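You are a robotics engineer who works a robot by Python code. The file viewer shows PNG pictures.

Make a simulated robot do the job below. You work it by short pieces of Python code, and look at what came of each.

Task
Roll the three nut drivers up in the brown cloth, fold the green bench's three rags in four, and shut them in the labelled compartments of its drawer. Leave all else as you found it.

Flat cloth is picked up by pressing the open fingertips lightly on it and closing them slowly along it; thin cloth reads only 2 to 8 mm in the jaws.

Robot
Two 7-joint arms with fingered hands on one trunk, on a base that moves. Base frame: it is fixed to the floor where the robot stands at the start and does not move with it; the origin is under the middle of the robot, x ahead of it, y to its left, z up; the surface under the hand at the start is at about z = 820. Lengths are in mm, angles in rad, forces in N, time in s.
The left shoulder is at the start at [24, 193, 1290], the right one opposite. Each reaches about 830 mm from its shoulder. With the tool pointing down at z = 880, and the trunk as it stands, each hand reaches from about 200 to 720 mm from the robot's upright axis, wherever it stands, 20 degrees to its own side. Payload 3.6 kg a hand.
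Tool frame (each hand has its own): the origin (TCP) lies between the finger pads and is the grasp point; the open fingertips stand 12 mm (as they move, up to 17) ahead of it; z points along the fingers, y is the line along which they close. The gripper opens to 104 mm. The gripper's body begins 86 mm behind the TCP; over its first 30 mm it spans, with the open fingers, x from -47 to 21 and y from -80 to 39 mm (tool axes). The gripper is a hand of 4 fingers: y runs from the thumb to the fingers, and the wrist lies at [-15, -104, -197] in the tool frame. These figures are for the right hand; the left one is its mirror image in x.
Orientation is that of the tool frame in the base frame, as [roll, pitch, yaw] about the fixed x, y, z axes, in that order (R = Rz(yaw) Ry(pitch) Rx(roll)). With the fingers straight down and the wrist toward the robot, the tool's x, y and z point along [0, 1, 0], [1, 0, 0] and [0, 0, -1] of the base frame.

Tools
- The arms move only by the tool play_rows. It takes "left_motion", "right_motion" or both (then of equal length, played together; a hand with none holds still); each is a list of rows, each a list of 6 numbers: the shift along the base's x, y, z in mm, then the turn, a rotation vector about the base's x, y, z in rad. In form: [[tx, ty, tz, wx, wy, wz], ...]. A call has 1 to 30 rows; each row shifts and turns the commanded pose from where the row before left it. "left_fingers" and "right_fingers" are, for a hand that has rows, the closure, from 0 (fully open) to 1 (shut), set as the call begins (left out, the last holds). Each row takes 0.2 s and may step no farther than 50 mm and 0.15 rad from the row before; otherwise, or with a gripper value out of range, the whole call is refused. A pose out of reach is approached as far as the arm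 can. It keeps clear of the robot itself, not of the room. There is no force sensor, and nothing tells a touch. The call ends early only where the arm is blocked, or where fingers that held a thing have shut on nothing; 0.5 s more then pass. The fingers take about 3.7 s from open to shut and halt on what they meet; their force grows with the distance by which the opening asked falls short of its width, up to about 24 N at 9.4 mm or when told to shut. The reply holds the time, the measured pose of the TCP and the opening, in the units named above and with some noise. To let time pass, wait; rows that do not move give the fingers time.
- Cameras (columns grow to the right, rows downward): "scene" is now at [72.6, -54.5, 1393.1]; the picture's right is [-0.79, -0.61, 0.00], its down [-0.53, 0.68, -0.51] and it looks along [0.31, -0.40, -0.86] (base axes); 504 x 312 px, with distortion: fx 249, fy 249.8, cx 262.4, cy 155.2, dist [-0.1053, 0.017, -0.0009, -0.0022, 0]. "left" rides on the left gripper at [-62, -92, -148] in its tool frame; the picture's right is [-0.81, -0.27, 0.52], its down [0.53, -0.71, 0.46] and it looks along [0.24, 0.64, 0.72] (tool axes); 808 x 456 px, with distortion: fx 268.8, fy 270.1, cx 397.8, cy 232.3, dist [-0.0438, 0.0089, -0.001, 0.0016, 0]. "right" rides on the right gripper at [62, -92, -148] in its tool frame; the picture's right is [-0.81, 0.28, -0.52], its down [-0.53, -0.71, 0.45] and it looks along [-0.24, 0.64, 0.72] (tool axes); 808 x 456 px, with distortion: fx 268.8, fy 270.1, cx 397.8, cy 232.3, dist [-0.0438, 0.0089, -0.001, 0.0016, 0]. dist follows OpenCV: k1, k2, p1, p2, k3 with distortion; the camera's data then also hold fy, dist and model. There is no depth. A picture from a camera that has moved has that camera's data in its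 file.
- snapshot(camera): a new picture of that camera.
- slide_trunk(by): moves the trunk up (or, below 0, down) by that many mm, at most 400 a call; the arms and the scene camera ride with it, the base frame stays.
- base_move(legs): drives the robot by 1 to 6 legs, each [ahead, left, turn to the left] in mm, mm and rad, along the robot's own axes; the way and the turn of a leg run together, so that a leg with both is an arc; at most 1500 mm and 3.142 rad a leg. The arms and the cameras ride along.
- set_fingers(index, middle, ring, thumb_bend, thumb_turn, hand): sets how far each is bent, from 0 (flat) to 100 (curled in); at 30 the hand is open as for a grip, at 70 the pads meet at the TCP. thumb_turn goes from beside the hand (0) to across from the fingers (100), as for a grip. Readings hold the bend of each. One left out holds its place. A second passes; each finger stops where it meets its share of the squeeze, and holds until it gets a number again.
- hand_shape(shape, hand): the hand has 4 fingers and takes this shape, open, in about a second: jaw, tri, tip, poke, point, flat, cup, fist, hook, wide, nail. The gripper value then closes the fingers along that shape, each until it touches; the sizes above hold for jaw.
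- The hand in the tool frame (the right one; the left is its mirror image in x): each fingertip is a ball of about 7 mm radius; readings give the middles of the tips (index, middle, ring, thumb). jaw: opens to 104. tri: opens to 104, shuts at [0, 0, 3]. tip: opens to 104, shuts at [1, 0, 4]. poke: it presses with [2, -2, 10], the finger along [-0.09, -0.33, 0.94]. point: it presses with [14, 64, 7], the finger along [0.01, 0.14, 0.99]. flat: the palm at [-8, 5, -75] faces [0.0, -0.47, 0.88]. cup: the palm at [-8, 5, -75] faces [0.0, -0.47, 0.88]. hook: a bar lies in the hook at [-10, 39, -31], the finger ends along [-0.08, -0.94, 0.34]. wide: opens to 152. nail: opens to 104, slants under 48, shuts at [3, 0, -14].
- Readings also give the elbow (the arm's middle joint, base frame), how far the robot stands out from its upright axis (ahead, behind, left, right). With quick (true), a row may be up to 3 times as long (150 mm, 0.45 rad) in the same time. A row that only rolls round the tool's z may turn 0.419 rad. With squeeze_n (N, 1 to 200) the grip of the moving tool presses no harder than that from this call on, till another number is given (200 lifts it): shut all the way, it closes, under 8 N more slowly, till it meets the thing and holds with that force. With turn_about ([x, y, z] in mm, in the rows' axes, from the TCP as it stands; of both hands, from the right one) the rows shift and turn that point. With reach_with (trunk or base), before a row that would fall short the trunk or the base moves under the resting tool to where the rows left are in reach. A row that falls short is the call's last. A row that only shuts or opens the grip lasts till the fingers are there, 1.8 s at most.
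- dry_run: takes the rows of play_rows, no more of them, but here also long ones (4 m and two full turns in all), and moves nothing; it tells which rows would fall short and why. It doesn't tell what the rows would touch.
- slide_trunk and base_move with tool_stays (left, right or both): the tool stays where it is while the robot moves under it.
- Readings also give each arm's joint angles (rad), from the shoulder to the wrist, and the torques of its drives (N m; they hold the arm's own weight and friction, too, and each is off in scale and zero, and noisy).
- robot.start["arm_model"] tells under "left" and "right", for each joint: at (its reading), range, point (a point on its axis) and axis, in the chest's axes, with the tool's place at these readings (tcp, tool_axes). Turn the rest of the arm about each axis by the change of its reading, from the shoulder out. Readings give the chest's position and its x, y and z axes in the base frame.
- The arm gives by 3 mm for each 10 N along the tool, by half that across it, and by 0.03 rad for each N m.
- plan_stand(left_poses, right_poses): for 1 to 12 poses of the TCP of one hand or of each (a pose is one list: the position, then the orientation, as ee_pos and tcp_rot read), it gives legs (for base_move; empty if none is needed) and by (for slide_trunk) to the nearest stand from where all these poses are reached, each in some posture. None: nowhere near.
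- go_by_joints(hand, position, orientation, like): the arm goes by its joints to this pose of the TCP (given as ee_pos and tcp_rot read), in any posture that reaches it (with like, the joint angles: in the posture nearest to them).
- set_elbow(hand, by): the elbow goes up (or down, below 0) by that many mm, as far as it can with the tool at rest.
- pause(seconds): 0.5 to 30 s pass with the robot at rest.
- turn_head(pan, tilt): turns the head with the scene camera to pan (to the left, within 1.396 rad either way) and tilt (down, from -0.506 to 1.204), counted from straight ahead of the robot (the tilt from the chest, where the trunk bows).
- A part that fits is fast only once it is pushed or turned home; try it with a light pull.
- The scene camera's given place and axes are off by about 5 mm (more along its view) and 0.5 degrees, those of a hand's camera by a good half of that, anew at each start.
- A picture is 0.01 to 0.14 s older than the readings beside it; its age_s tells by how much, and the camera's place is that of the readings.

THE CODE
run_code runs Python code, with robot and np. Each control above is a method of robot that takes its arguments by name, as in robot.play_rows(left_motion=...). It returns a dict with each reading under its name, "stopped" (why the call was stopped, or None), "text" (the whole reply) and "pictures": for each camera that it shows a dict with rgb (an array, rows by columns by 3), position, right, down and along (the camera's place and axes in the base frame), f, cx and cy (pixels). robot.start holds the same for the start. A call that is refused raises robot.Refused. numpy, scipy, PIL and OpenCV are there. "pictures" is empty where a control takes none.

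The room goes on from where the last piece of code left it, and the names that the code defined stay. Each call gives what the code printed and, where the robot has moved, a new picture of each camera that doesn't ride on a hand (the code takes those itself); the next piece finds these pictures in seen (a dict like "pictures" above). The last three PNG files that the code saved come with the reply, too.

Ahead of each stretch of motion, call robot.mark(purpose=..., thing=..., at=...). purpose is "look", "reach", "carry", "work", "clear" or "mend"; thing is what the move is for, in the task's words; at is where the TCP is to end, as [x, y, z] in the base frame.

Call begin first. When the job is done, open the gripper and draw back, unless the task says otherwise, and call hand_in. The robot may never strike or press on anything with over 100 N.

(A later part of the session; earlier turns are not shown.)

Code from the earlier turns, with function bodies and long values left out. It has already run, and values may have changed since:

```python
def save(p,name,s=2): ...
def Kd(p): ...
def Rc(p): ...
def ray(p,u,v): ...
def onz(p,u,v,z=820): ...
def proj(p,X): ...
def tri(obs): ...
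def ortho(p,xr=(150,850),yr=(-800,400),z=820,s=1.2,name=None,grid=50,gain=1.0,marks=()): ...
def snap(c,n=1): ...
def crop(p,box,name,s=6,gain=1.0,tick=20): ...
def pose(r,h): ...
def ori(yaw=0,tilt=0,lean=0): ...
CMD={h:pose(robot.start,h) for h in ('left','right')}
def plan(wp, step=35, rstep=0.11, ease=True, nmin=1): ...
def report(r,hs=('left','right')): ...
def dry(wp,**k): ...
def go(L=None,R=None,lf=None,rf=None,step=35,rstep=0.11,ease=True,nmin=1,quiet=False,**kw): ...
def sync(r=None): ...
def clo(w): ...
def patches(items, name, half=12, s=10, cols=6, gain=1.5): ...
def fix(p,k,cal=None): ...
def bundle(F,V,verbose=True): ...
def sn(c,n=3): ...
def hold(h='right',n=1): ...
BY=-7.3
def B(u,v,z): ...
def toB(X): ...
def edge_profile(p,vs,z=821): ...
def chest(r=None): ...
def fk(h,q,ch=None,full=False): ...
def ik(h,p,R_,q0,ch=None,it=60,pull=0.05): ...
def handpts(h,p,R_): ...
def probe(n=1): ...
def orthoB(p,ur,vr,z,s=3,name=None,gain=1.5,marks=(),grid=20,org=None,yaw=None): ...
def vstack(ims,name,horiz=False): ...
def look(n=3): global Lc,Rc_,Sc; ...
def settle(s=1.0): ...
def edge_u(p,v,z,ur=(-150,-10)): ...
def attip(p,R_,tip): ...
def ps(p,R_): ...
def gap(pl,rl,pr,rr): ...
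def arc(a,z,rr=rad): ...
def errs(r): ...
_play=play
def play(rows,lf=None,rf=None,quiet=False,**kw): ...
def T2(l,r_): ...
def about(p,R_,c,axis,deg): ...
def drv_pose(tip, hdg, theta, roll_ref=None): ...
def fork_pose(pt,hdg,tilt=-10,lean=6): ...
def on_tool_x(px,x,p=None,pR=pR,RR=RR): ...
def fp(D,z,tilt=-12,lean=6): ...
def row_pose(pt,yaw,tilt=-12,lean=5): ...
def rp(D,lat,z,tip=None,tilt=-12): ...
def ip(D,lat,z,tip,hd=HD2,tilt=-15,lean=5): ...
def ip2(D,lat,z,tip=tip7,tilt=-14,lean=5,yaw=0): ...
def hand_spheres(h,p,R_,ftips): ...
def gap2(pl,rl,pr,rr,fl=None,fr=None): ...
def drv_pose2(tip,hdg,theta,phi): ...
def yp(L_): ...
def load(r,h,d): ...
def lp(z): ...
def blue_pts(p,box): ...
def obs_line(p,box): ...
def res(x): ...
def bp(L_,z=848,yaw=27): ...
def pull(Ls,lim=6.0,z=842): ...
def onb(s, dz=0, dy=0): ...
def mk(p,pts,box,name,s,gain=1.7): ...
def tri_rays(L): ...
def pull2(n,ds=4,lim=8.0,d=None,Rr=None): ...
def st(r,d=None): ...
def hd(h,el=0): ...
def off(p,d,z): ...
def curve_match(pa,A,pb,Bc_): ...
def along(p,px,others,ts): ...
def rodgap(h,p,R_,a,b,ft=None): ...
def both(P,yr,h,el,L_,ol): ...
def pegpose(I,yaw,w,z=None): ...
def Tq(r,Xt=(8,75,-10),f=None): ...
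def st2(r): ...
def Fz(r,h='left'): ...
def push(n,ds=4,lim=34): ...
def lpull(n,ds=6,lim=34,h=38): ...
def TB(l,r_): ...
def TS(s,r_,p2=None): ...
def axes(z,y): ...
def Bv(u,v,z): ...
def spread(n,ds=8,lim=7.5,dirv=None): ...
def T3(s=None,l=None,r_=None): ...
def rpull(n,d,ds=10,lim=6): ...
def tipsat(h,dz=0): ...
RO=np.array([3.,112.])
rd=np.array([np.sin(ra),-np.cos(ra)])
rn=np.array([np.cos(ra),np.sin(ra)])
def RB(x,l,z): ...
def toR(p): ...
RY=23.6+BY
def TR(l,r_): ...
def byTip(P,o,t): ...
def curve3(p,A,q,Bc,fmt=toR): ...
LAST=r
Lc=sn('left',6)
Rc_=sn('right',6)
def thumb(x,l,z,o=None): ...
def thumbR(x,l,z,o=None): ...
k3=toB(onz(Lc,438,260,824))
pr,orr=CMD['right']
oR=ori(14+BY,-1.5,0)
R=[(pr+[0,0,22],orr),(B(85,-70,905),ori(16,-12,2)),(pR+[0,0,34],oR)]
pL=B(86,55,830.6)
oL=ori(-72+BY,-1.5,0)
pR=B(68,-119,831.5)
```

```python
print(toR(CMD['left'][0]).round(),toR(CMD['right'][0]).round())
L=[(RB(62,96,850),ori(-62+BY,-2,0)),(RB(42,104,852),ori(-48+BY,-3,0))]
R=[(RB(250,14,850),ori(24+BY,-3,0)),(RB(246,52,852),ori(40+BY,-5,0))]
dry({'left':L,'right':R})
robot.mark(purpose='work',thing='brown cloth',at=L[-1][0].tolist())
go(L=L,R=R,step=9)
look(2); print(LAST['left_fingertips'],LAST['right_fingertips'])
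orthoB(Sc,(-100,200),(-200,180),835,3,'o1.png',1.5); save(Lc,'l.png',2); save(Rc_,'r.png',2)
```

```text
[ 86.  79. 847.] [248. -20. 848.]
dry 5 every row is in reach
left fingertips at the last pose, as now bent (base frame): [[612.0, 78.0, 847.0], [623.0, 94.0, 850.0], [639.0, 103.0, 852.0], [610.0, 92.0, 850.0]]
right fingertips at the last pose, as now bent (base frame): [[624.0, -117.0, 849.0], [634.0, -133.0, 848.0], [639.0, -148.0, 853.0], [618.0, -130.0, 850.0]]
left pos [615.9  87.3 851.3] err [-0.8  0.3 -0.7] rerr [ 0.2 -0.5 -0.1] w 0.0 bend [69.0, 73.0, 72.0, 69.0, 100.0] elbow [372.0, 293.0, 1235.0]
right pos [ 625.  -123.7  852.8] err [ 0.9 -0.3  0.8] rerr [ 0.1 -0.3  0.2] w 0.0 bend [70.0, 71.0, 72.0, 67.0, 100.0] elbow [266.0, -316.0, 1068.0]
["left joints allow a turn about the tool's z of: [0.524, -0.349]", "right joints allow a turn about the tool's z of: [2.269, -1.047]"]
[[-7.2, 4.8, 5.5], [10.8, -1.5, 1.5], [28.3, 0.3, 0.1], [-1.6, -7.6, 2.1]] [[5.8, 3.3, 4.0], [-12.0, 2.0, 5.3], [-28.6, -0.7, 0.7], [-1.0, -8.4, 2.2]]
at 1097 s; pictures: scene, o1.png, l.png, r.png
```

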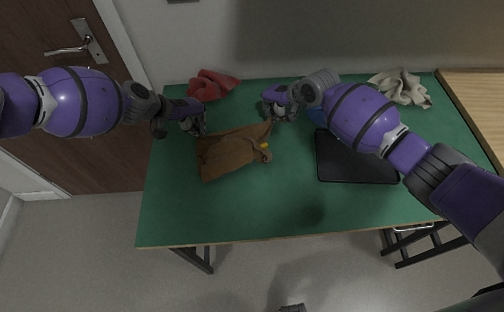

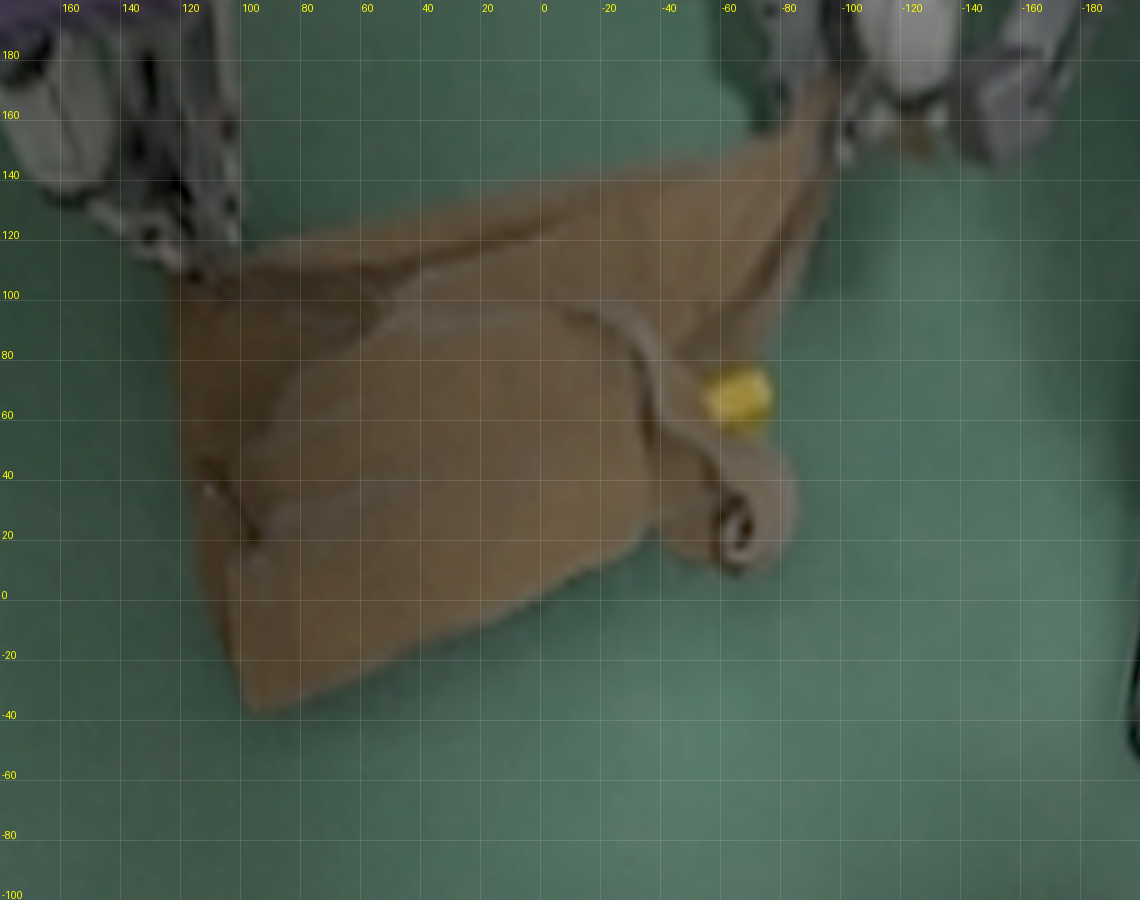

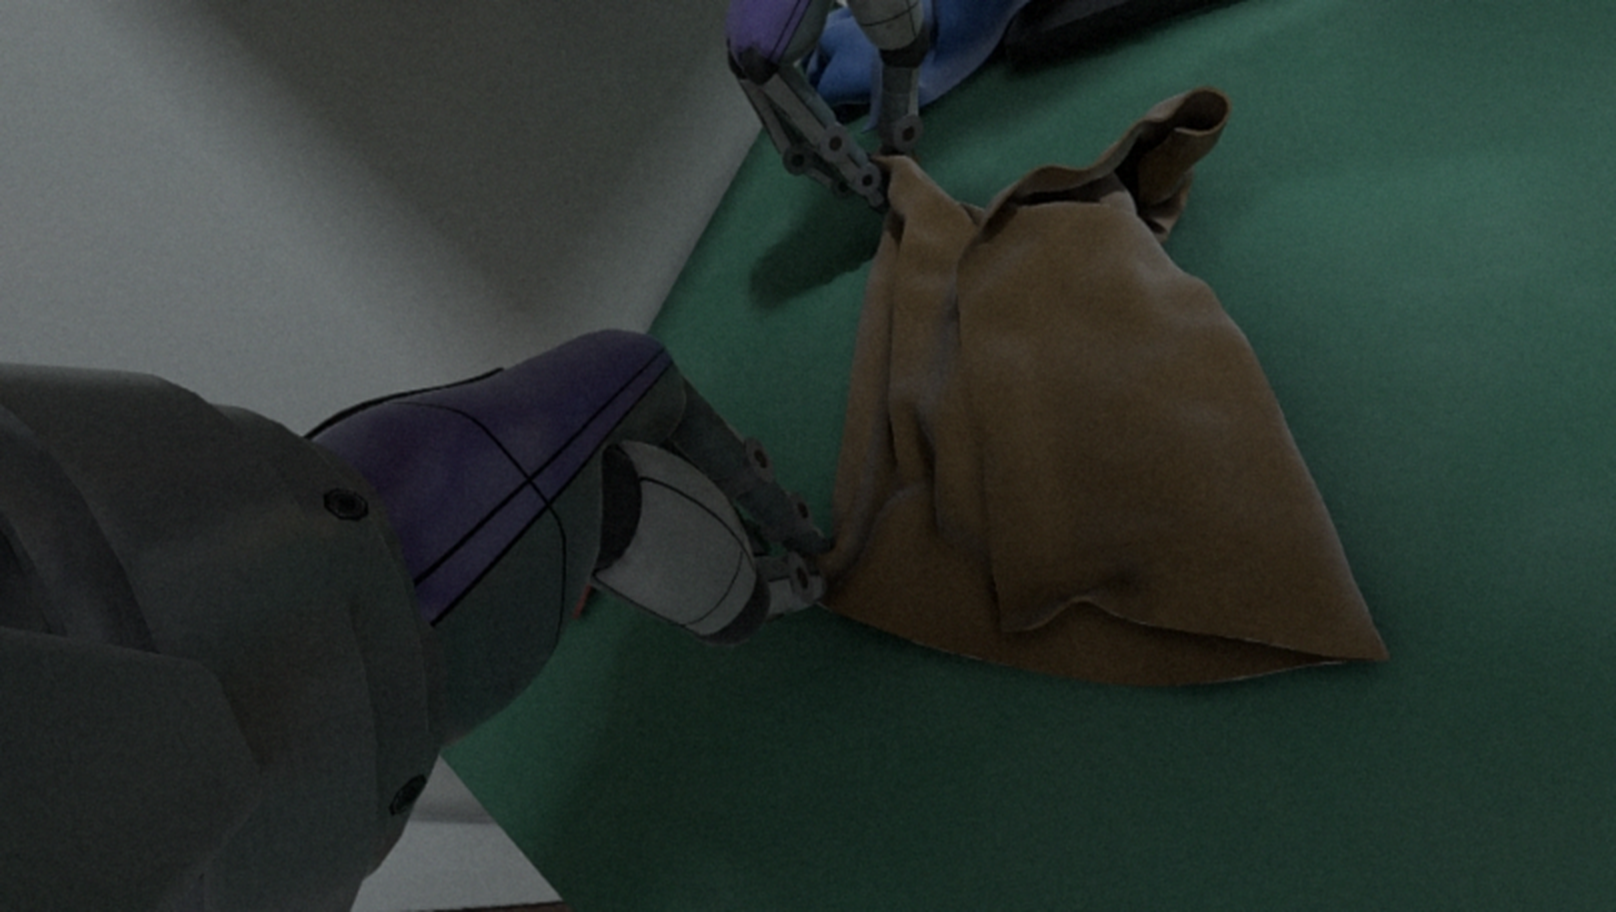

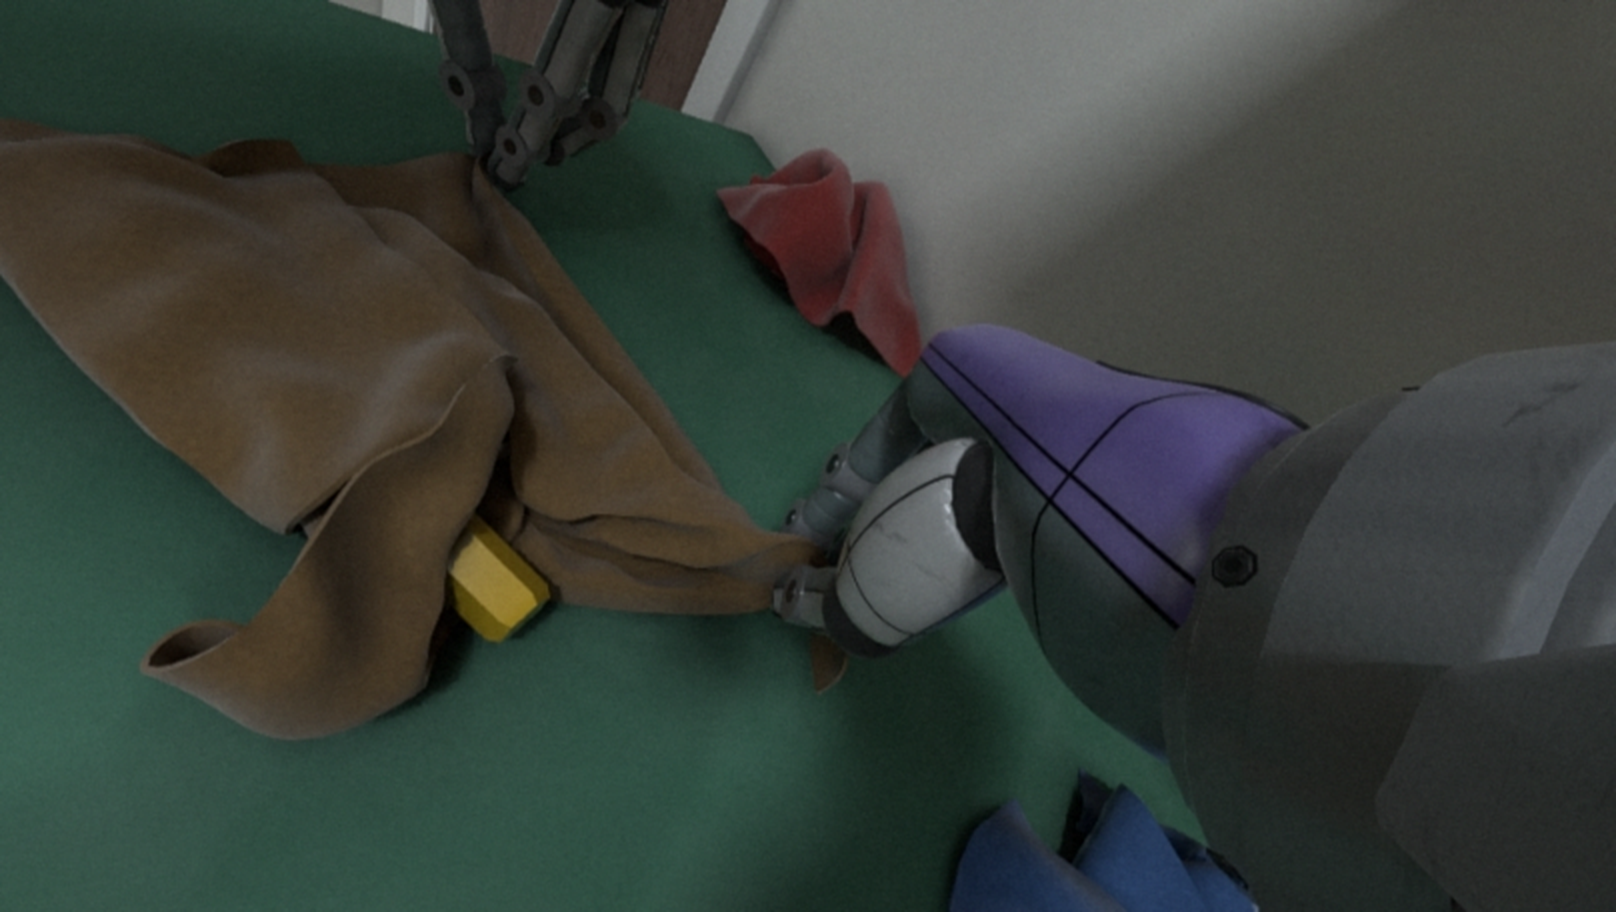

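```python
import inspect
look(1)
save(Lc,'l.png',2); save(Rc_,'r.png',2); save(Sc,'s.png',3)
print(CMD)
```

```text
{'left': (array([616.71467163,  86.98849921, 852.        ]), Rotation.from_matrix(array([[ 8.22144041e-01,  5.68499346e-01,  2.97937882e-02],
                            [ 5.69279523e-01, -8.21017321e-01, -4.30276946e-02],
                            [ 8.67361738e-18,  5.23359562e-02, -9.98629535e-01]]))), 'right': (array([ 624.06080507, -123.40644922,  852.        ]), Rotation.from_matrix(array([[-0.54024032,  0.83830858,  0.0733425 ],
                            [ 0.84151078,  0.53818454,  0.04708505],
                            [ 0.        ,  0.08715574, -0.9961947 ]])))}
at 1097 s; pictures: l.png, r.png, s.png
```

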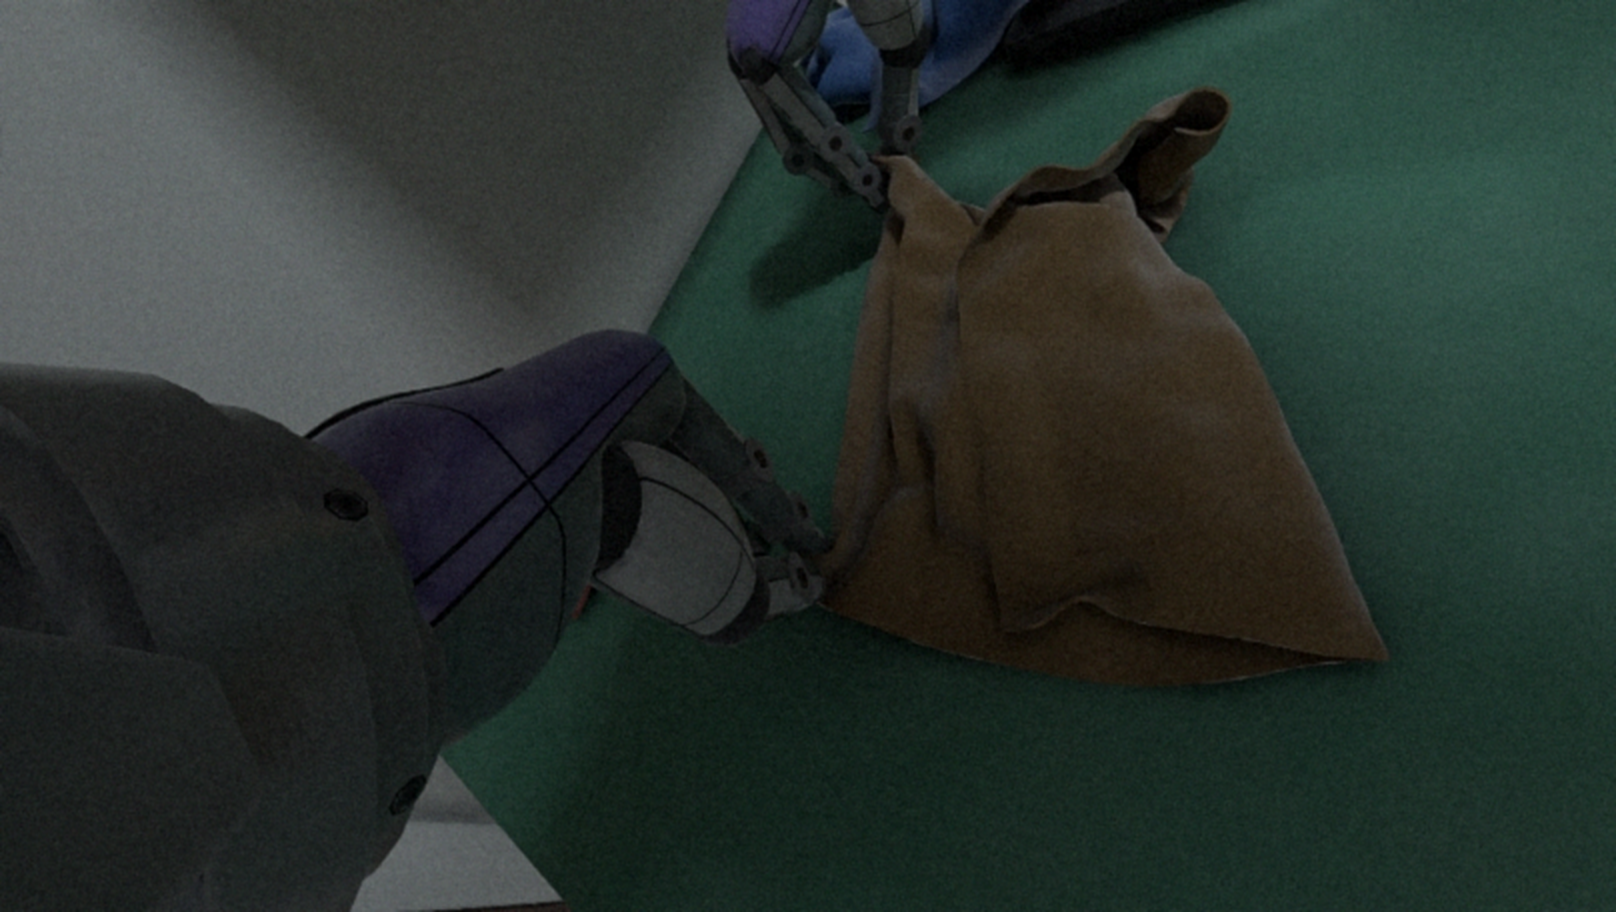

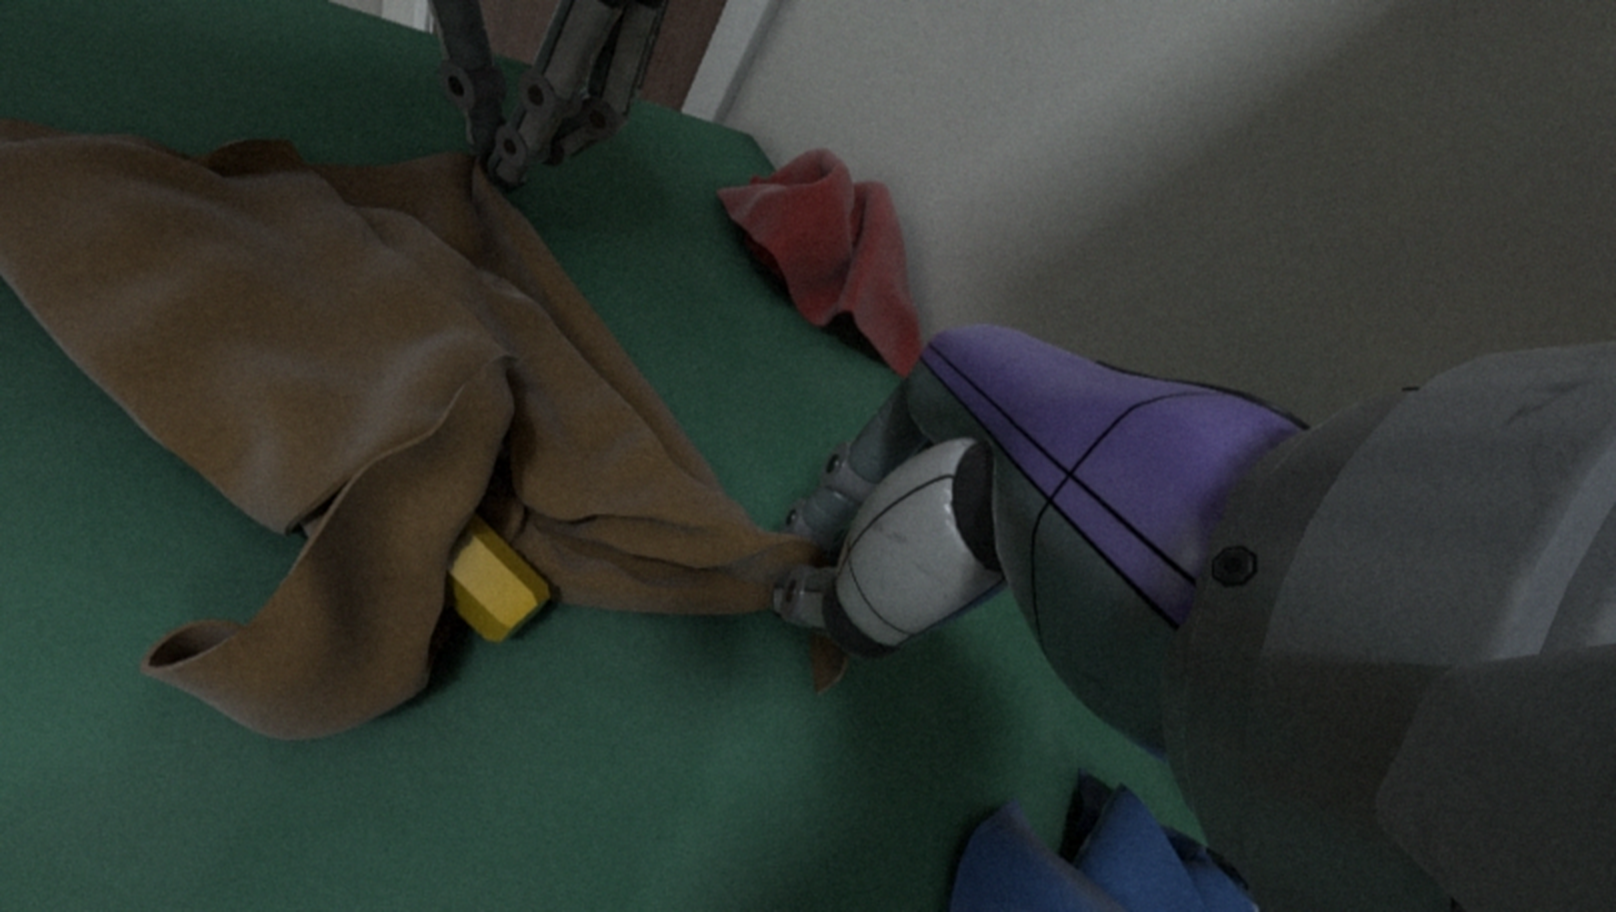

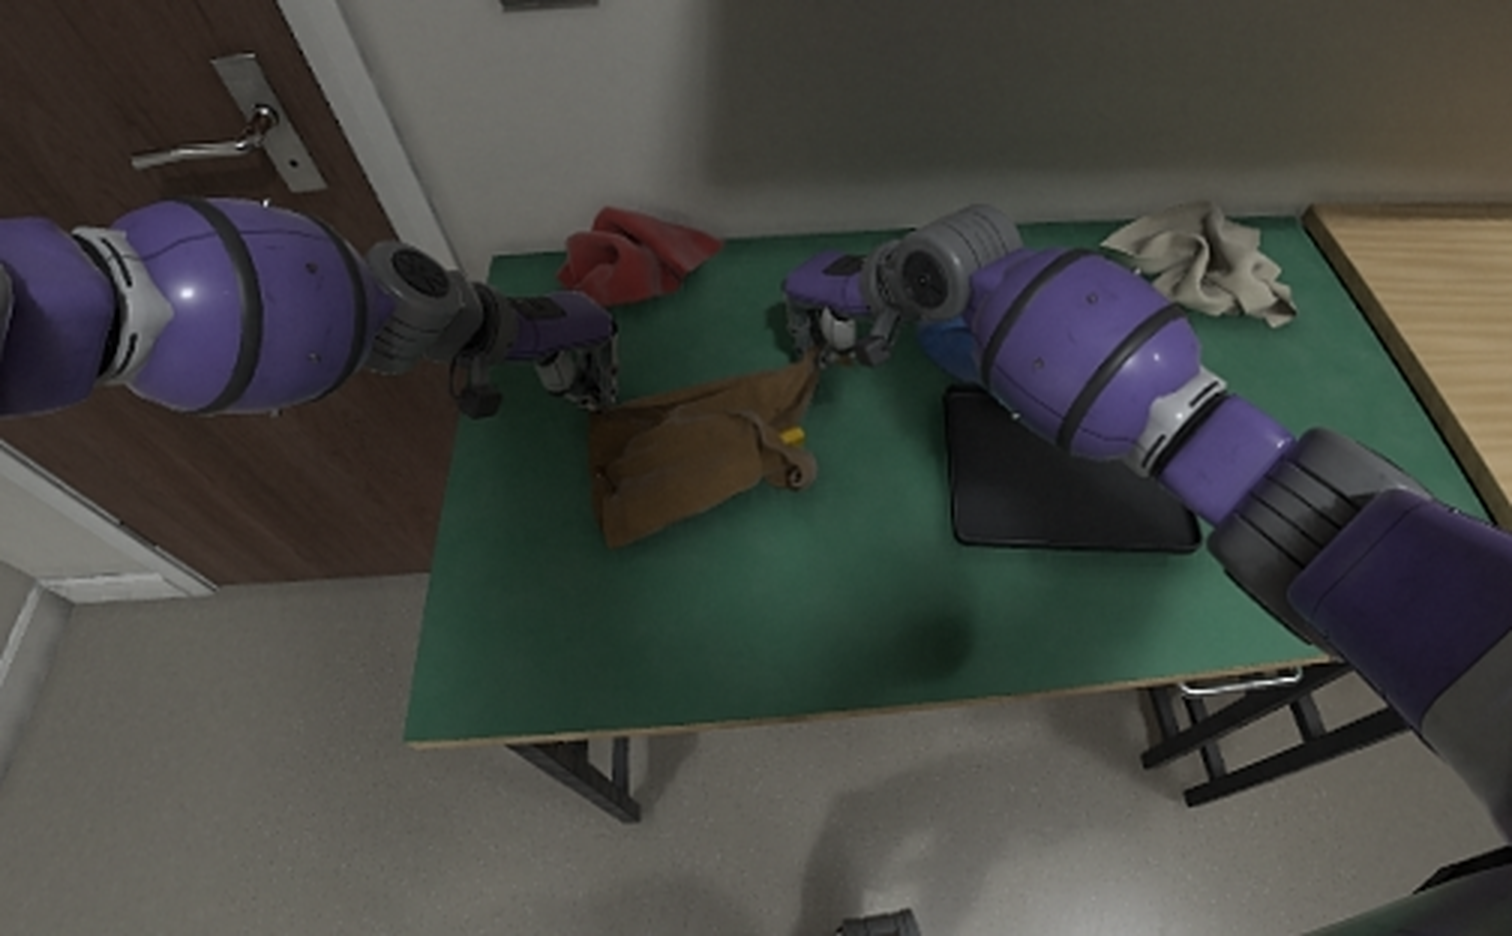

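```python
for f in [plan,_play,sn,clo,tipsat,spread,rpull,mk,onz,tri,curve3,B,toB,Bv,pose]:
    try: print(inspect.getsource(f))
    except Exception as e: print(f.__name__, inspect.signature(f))
print(thumb,thumbR,RO,rd,rn)
look(3)
org=RB(0,0,0); org[2]=0
a=orthoB(Lc,(-100,130),(-270,40),835,3,None,1.8,org=org,yaw=RY)
b=orthoB(Rc_,(-100,130),(-270,40),835,3,None,1.8,org=org,yaw=RY)
c=orthoB(Sc,(-100,130),(-270,40),835,3,None,1.8,org=org,yaw=RY)
a.save('a.png');b.save('b.png');c.save('c.png')
```

```text
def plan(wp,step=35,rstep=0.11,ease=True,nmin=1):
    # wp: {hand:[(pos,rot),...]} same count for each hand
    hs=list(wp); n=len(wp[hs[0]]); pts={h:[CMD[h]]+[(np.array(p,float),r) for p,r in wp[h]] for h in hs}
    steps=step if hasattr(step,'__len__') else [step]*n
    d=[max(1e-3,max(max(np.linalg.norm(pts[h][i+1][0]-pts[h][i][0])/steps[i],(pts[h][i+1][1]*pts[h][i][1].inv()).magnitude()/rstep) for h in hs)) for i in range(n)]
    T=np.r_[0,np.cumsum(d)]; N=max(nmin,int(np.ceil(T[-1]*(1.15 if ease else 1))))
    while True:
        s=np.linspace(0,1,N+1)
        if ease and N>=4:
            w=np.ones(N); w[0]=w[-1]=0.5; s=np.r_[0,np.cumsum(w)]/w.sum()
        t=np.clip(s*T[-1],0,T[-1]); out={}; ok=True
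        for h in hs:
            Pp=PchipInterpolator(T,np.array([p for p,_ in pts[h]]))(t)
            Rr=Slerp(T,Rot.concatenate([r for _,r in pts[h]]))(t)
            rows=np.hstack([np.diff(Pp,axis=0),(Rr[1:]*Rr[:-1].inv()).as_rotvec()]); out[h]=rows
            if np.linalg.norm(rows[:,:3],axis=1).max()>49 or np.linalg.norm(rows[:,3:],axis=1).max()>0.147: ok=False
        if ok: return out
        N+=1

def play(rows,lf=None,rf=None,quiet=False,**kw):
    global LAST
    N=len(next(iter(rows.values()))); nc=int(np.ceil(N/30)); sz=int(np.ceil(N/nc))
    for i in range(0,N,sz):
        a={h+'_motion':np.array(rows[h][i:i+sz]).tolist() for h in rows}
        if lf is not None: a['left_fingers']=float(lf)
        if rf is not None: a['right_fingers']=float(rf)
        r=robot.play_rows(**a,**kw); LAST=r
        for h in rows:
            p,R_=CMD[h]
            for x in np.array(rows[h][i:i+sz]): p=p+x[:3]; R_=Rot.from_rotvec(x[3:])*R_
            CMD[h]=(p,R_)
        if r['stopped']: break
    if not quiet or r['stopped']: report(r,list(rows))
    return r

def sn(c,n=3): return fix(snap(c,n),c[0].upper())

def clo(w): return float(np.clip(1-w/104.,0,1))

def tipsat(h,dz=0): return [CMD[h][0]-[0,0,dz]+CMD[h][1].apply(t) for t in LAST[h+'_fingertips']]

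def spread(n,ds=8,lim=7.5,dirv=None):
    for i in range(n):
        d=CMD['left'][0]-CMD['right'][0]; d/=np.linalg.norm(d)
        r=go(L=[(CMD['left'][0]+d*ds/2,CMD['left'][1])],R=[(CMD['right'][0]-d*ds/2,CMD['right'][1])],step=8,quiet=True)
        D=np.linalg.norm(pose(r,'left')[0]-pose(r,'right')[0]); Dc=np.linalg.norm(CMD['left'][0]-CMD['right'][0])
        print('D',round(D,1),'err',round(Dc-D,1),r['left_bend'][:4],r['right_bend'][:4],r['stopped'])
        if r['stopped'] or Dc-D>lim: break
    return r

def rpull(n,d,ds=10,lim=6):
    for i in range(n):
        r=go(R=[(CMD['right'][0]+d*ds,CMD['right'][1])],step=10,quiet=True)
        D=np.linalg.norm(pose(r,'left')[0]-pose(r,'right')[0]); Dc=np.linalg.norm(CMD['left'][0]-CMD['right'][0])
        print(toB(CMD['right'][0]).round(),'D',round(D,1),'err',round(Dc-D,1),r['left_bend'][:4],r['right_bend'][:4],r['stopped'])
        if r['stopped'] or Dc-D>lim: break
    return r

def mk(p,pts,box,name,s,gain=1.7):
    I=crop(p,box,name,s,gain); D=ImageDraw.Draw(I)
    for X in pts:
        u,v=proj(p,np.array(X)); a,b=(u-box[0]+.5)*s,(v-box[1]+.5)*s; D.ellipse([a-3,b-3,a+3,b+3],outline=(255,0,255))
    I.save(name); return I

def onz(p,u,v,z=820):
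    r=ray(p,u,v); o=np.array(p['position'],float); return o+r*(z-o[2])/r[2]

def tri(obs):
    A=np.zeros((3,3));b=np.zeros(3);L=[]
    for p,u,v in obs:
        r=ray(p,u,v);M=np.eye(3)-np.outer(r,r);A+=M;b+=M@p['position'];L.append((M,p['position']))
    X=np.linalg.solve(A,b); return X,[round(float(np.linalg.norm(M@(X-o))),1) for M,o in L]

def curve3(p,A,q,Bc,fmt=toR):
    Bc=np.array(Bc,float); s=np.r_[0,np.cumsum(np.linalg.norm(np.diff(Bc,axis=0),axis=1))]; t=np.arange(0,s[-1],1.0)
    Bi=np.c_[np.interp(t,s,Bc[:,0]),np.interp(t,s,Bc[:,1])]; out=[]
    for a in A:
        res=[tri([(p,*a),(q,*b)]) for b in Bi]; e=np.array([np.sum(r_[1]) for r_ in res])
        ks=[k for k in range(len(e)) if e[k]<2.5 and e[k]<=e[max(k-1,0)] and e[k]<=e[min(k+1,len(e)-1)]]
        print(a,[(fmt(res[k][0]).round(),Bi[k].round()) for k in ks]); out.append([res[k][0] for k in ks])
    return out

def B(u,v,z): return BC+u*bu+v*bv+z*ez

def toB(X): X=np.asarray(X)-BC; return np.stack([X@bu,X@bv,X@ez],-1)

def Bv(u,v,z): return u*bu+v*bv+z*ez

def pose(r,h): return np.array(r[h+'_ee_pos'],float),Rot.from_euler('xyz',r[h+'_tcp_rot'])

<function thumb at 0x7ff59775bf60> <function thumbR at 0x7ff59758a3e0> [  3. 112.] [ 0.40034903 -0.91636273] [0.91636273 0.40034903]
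at 1097 s; pictures: a.png, b.png, c.png
```

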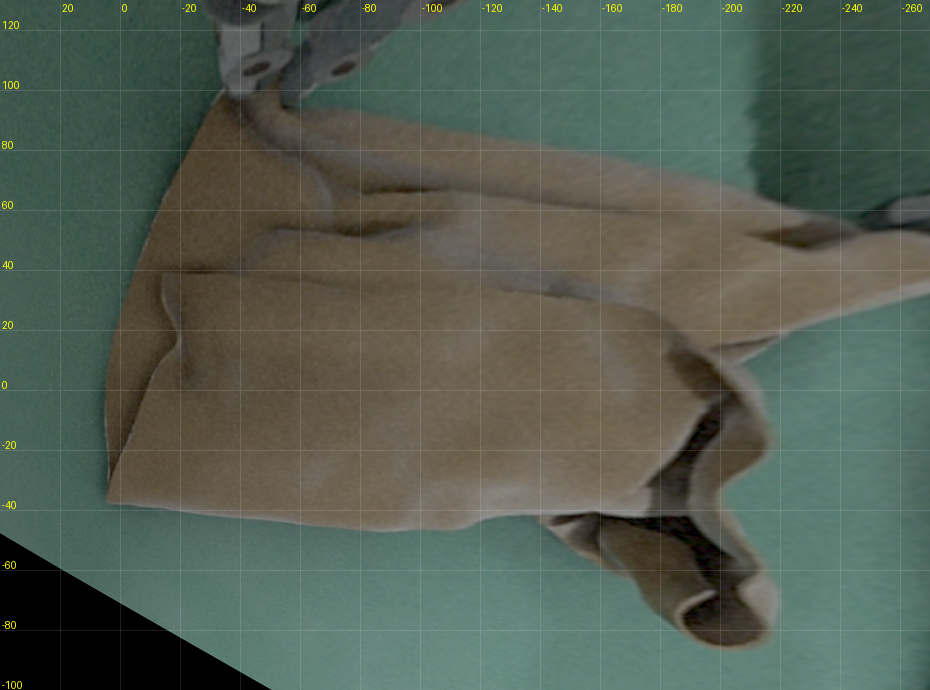

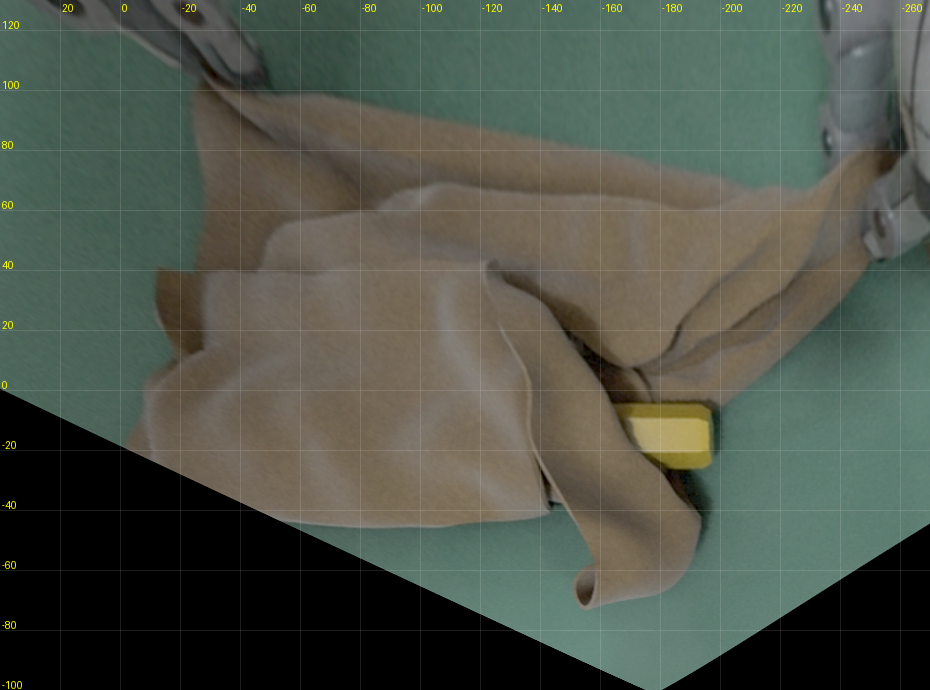

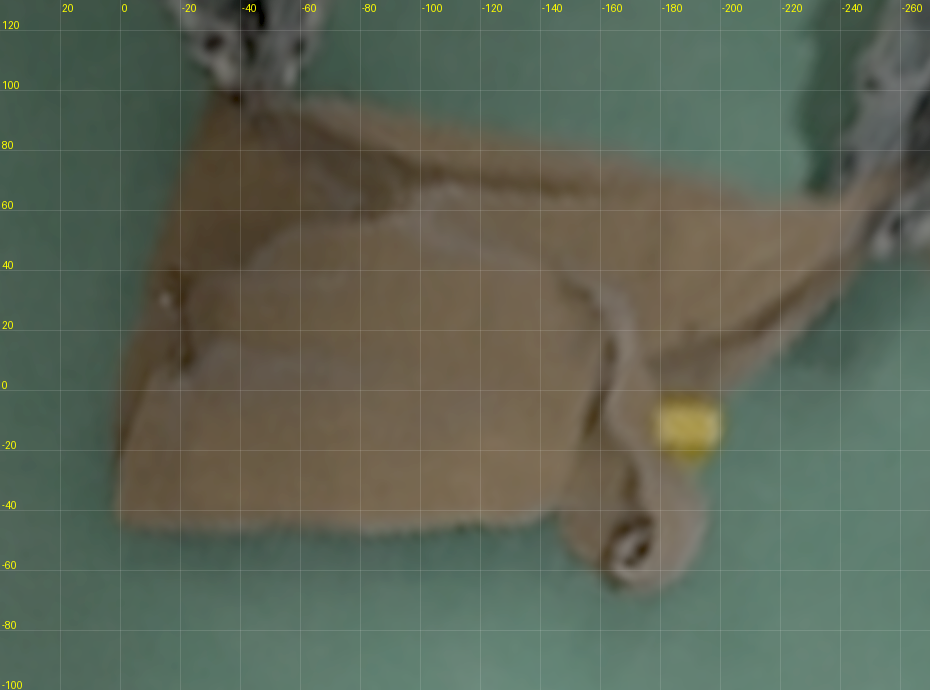

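```python
oL=lambda t:ori(-48+BY+t*8,-3-t*19,0); oR=lambda t:ori(40+BY-t*5,-5-t*17,0)
L=[(RB(41,72,893),oL(.25)),(RB(38,22,915),oL(.5)),(RB(34,-25,902),oL(.75)),(RB(30,-52,872),oL(1))]
R=[(RB(240,36,882),oR(.25)),(RB(232,5,897),oR(.5)),(RB(231,-22,890),oR(.75)),(RB(234,-40,870),oR(1))]
dry({'left':L,'right':R},step=18)
for a,b in zip(L,R): print(gap2(*a,*b))
```

```text
dry 13 every row is in reach
left fingertips at the last pose, as now bent (base frame): [[461.0, 45.0, 869.0], [470.0, 63.0, 869.0], [483.0, 74.0, 872.0], [458.0, 58.0, 868.0]]
right fingertips at the last pose, as now bent (base frame): [[533.0, -131.0, 868.0], [542.0, -148.0, 867.0], [545.0, -163.0, 871.0], [526.0, -143.0, 866.0]]
(np.float64(148.2), 4, 15)
(np.float64(149.9), 4, 15)
(np.float64(158.3), 1, 2)
(np.float64(168.3), 1, 2)
at 1097 s; pictures: scene
```

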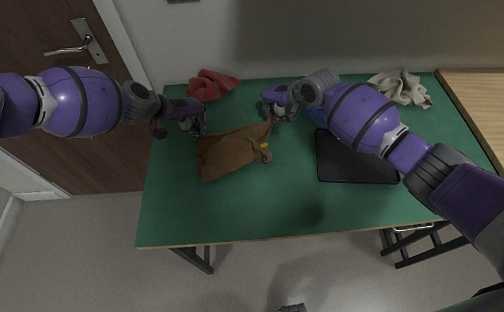

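```python
robot.mark(purpose='work',thing='brown cloth: roll the far flap over the nut drivers',at=list(map(float,L[-1][0])))
r=go(L=L,R=R,step=18)
look(3)
save(Lc,'l.png',2); save(Rc_,'r.png',2); crop(Sc,(150,80,330,220),'s.png',7,1.5)
```

```text
left pos [462.9  55.2 871.9] err [-0.7  0.5 -0.1] rerr [-0.2 -0.1  0.1] w 0.0 bend [69.0, 73.0, 72.0, 69.0, 100.0] elbow [289.0, 407.0, 1196.0]
right pos [ 532.5 -138.7  870.6] err [ 0.1 -1.   0.6] rerr [-0.2 -0.1  0.2] w 0.0 bend [70.0, 71.0, 72.0, 67.0, 100.0] elbow [139.0, -376.0, 1041.0]
["left joints allow a turn about the tool's z of: [4.887, -2.618]", "right joints allow a turn about the tool's z of: [0.873, -0.349]"]
at 1100 s; pictures: scene, l.png, r.png, s.png
```

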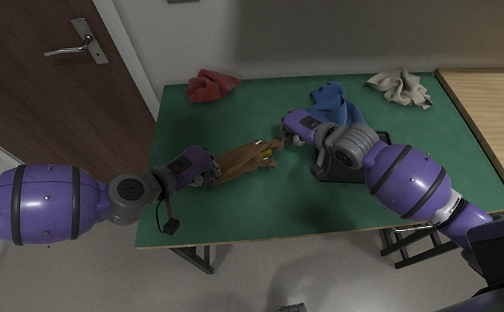

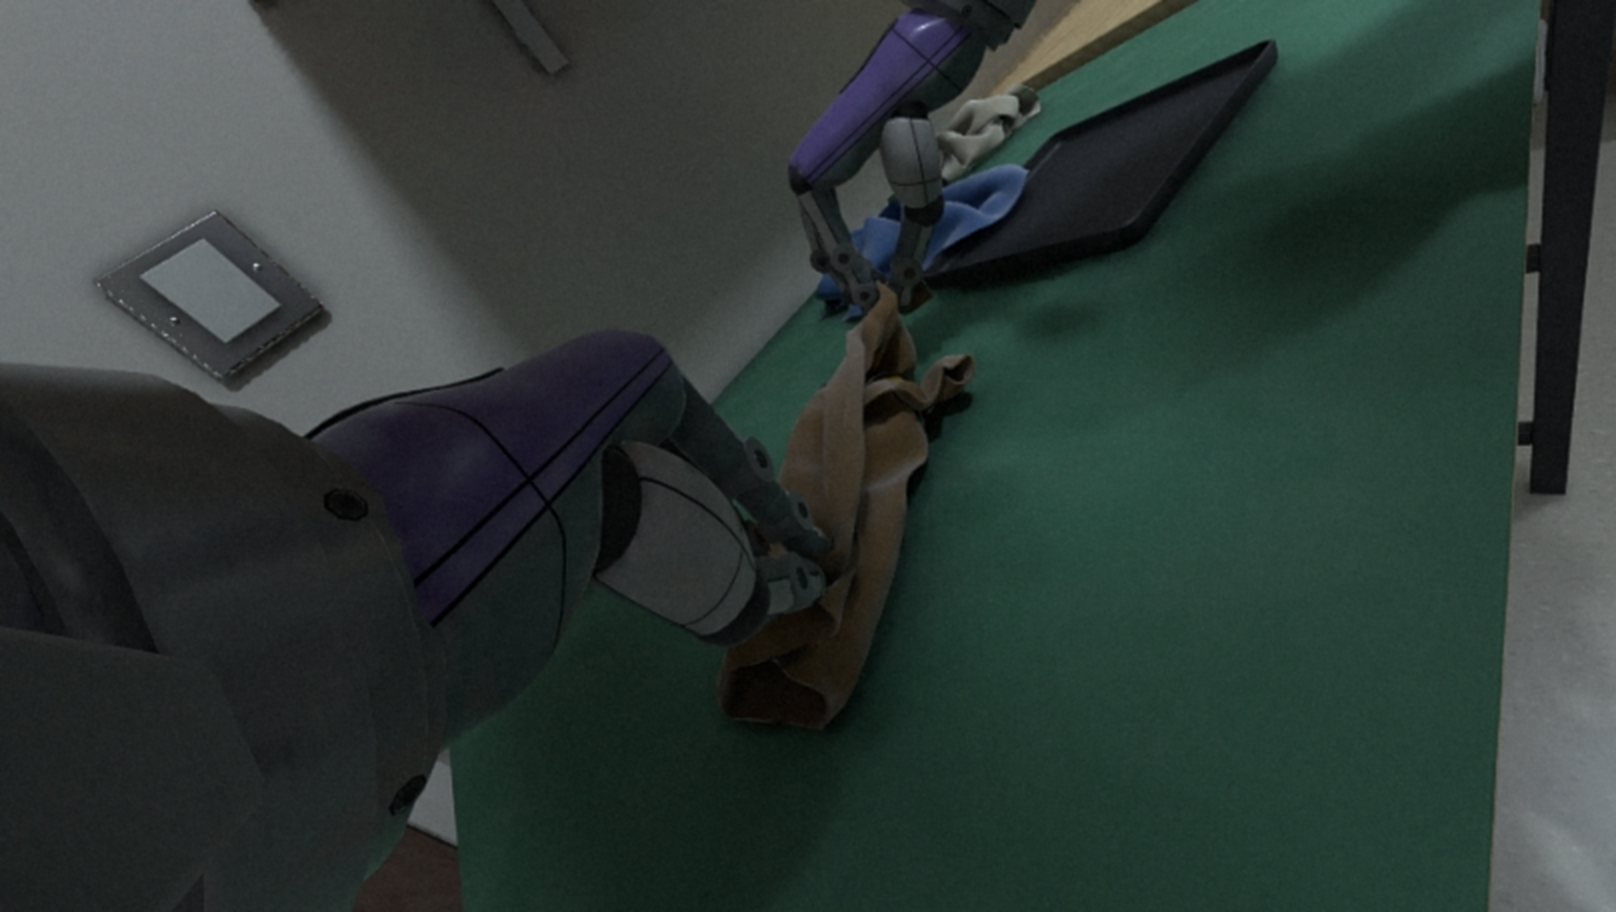

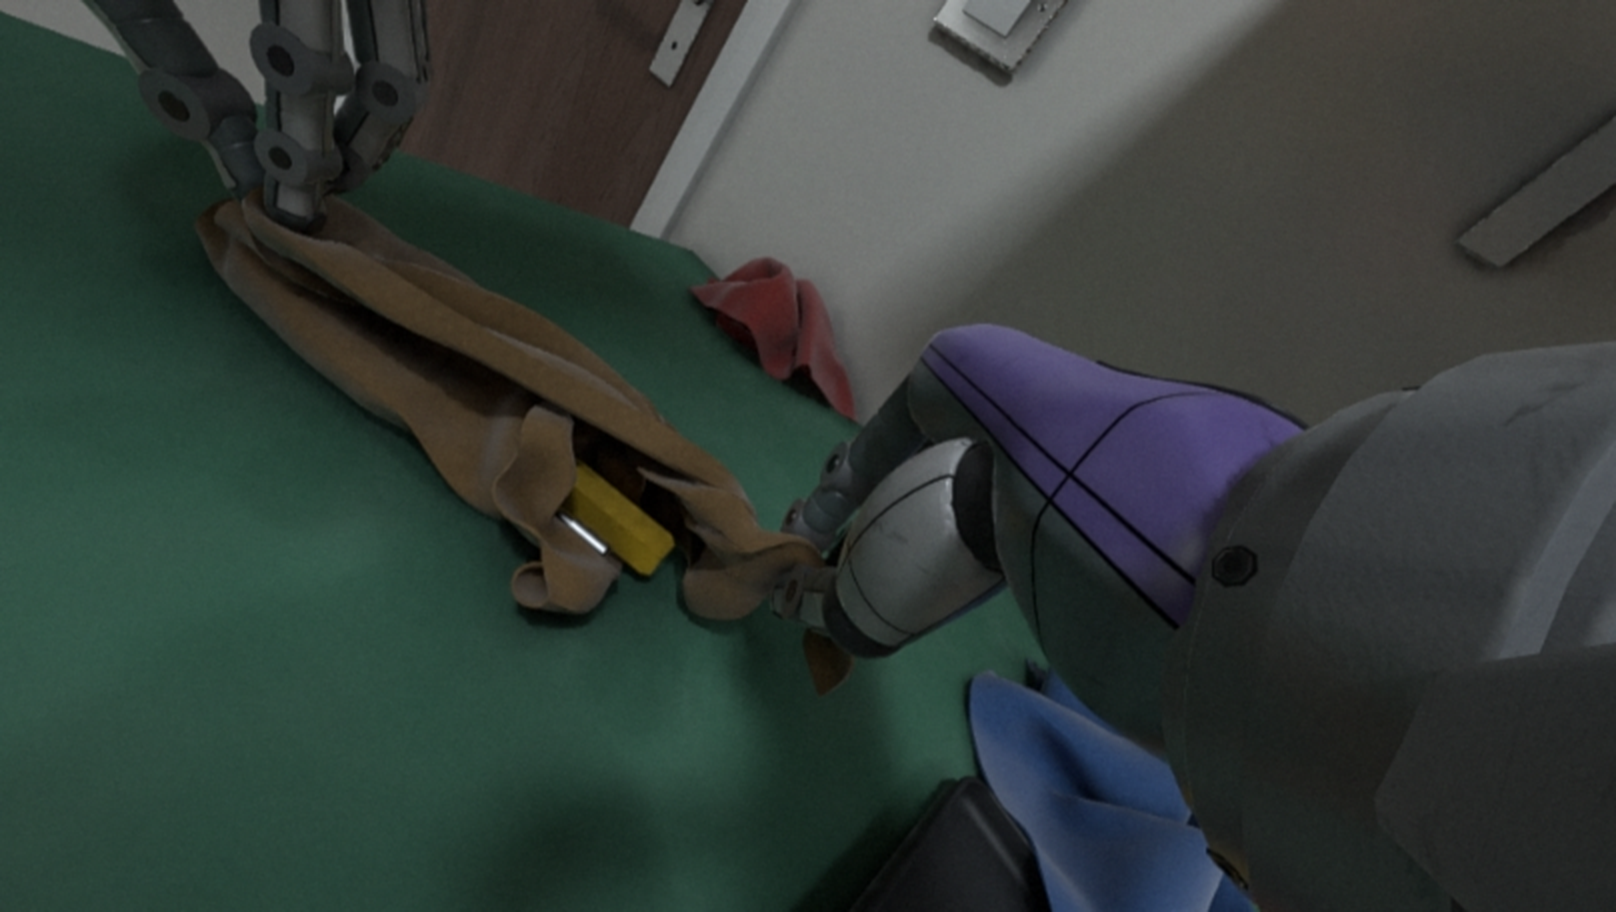

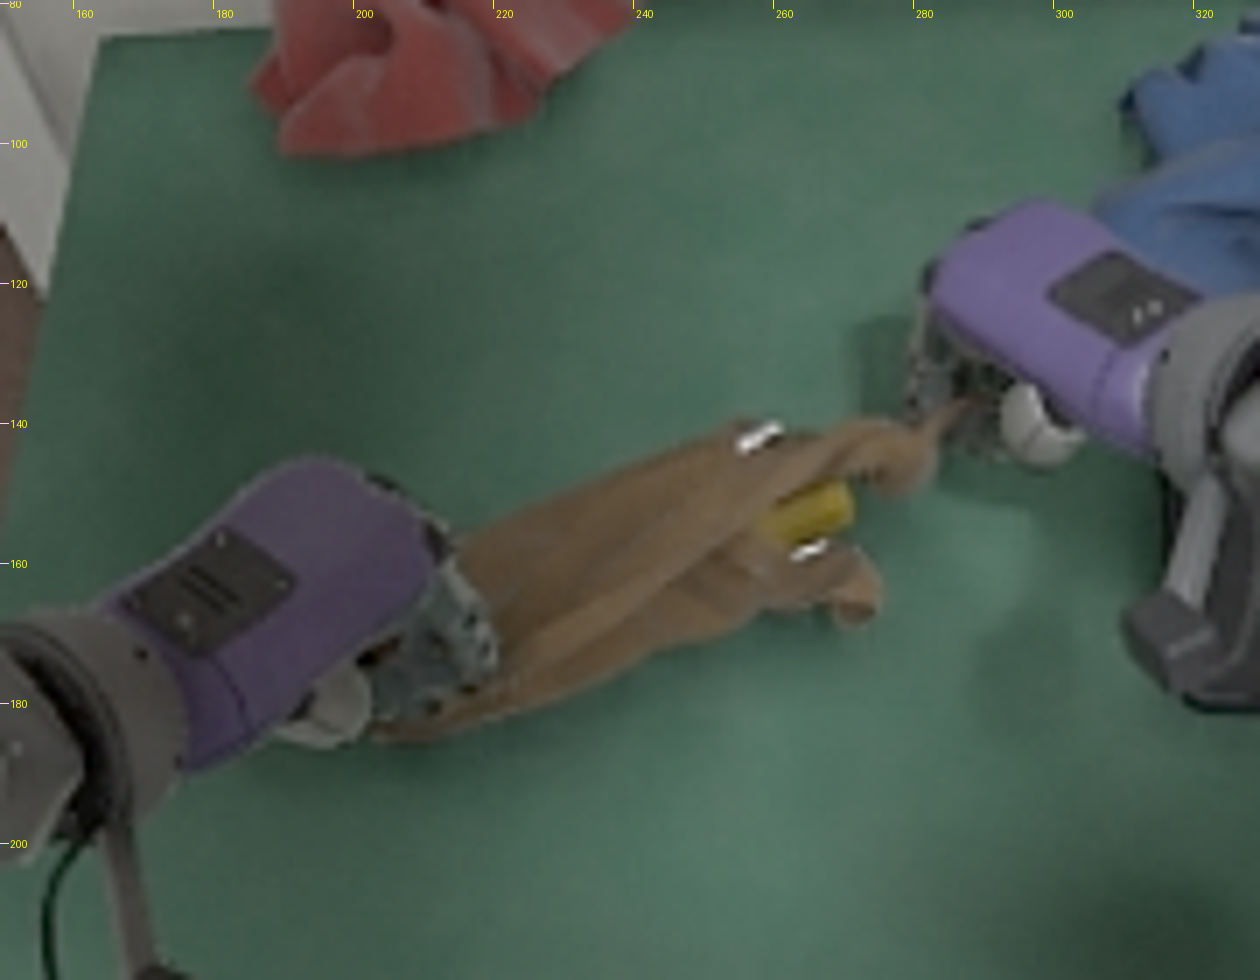

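```python
a=orthoB(Lc,(-120,60),(-290,40),840,3,None,1.8,org=org,yaw=RY)
crop(Rc_,(200,140,440,350),'b.png',5,1.8)
crop(Lc,(340,120,500,380),'a.png',4,1.8)
c=orthoB(Sc,(-120,60),(-290,40),840,3,'c.png',1.8,org=org,yaw=RY)
for s_,r_ in [((267,158),(302,275)),((263,159.5),(280,258)),((270,149),(335,272)),((271,166),(268,289))]:
    X,e=tri([(Sc,*s_),(Rc_,*r_)]); print(toR(X).round(),e)
```

```text
[178. -52. 831.] [0.5, 0.5]
[162. -59. 840.] [1.8, 1.8]
[196. -36. 839.] [0.7, 0.7]
[173. -85. 840.] [0.8, 0.8]
at 1100 s; pictures: b.png, a.png, c.png
```

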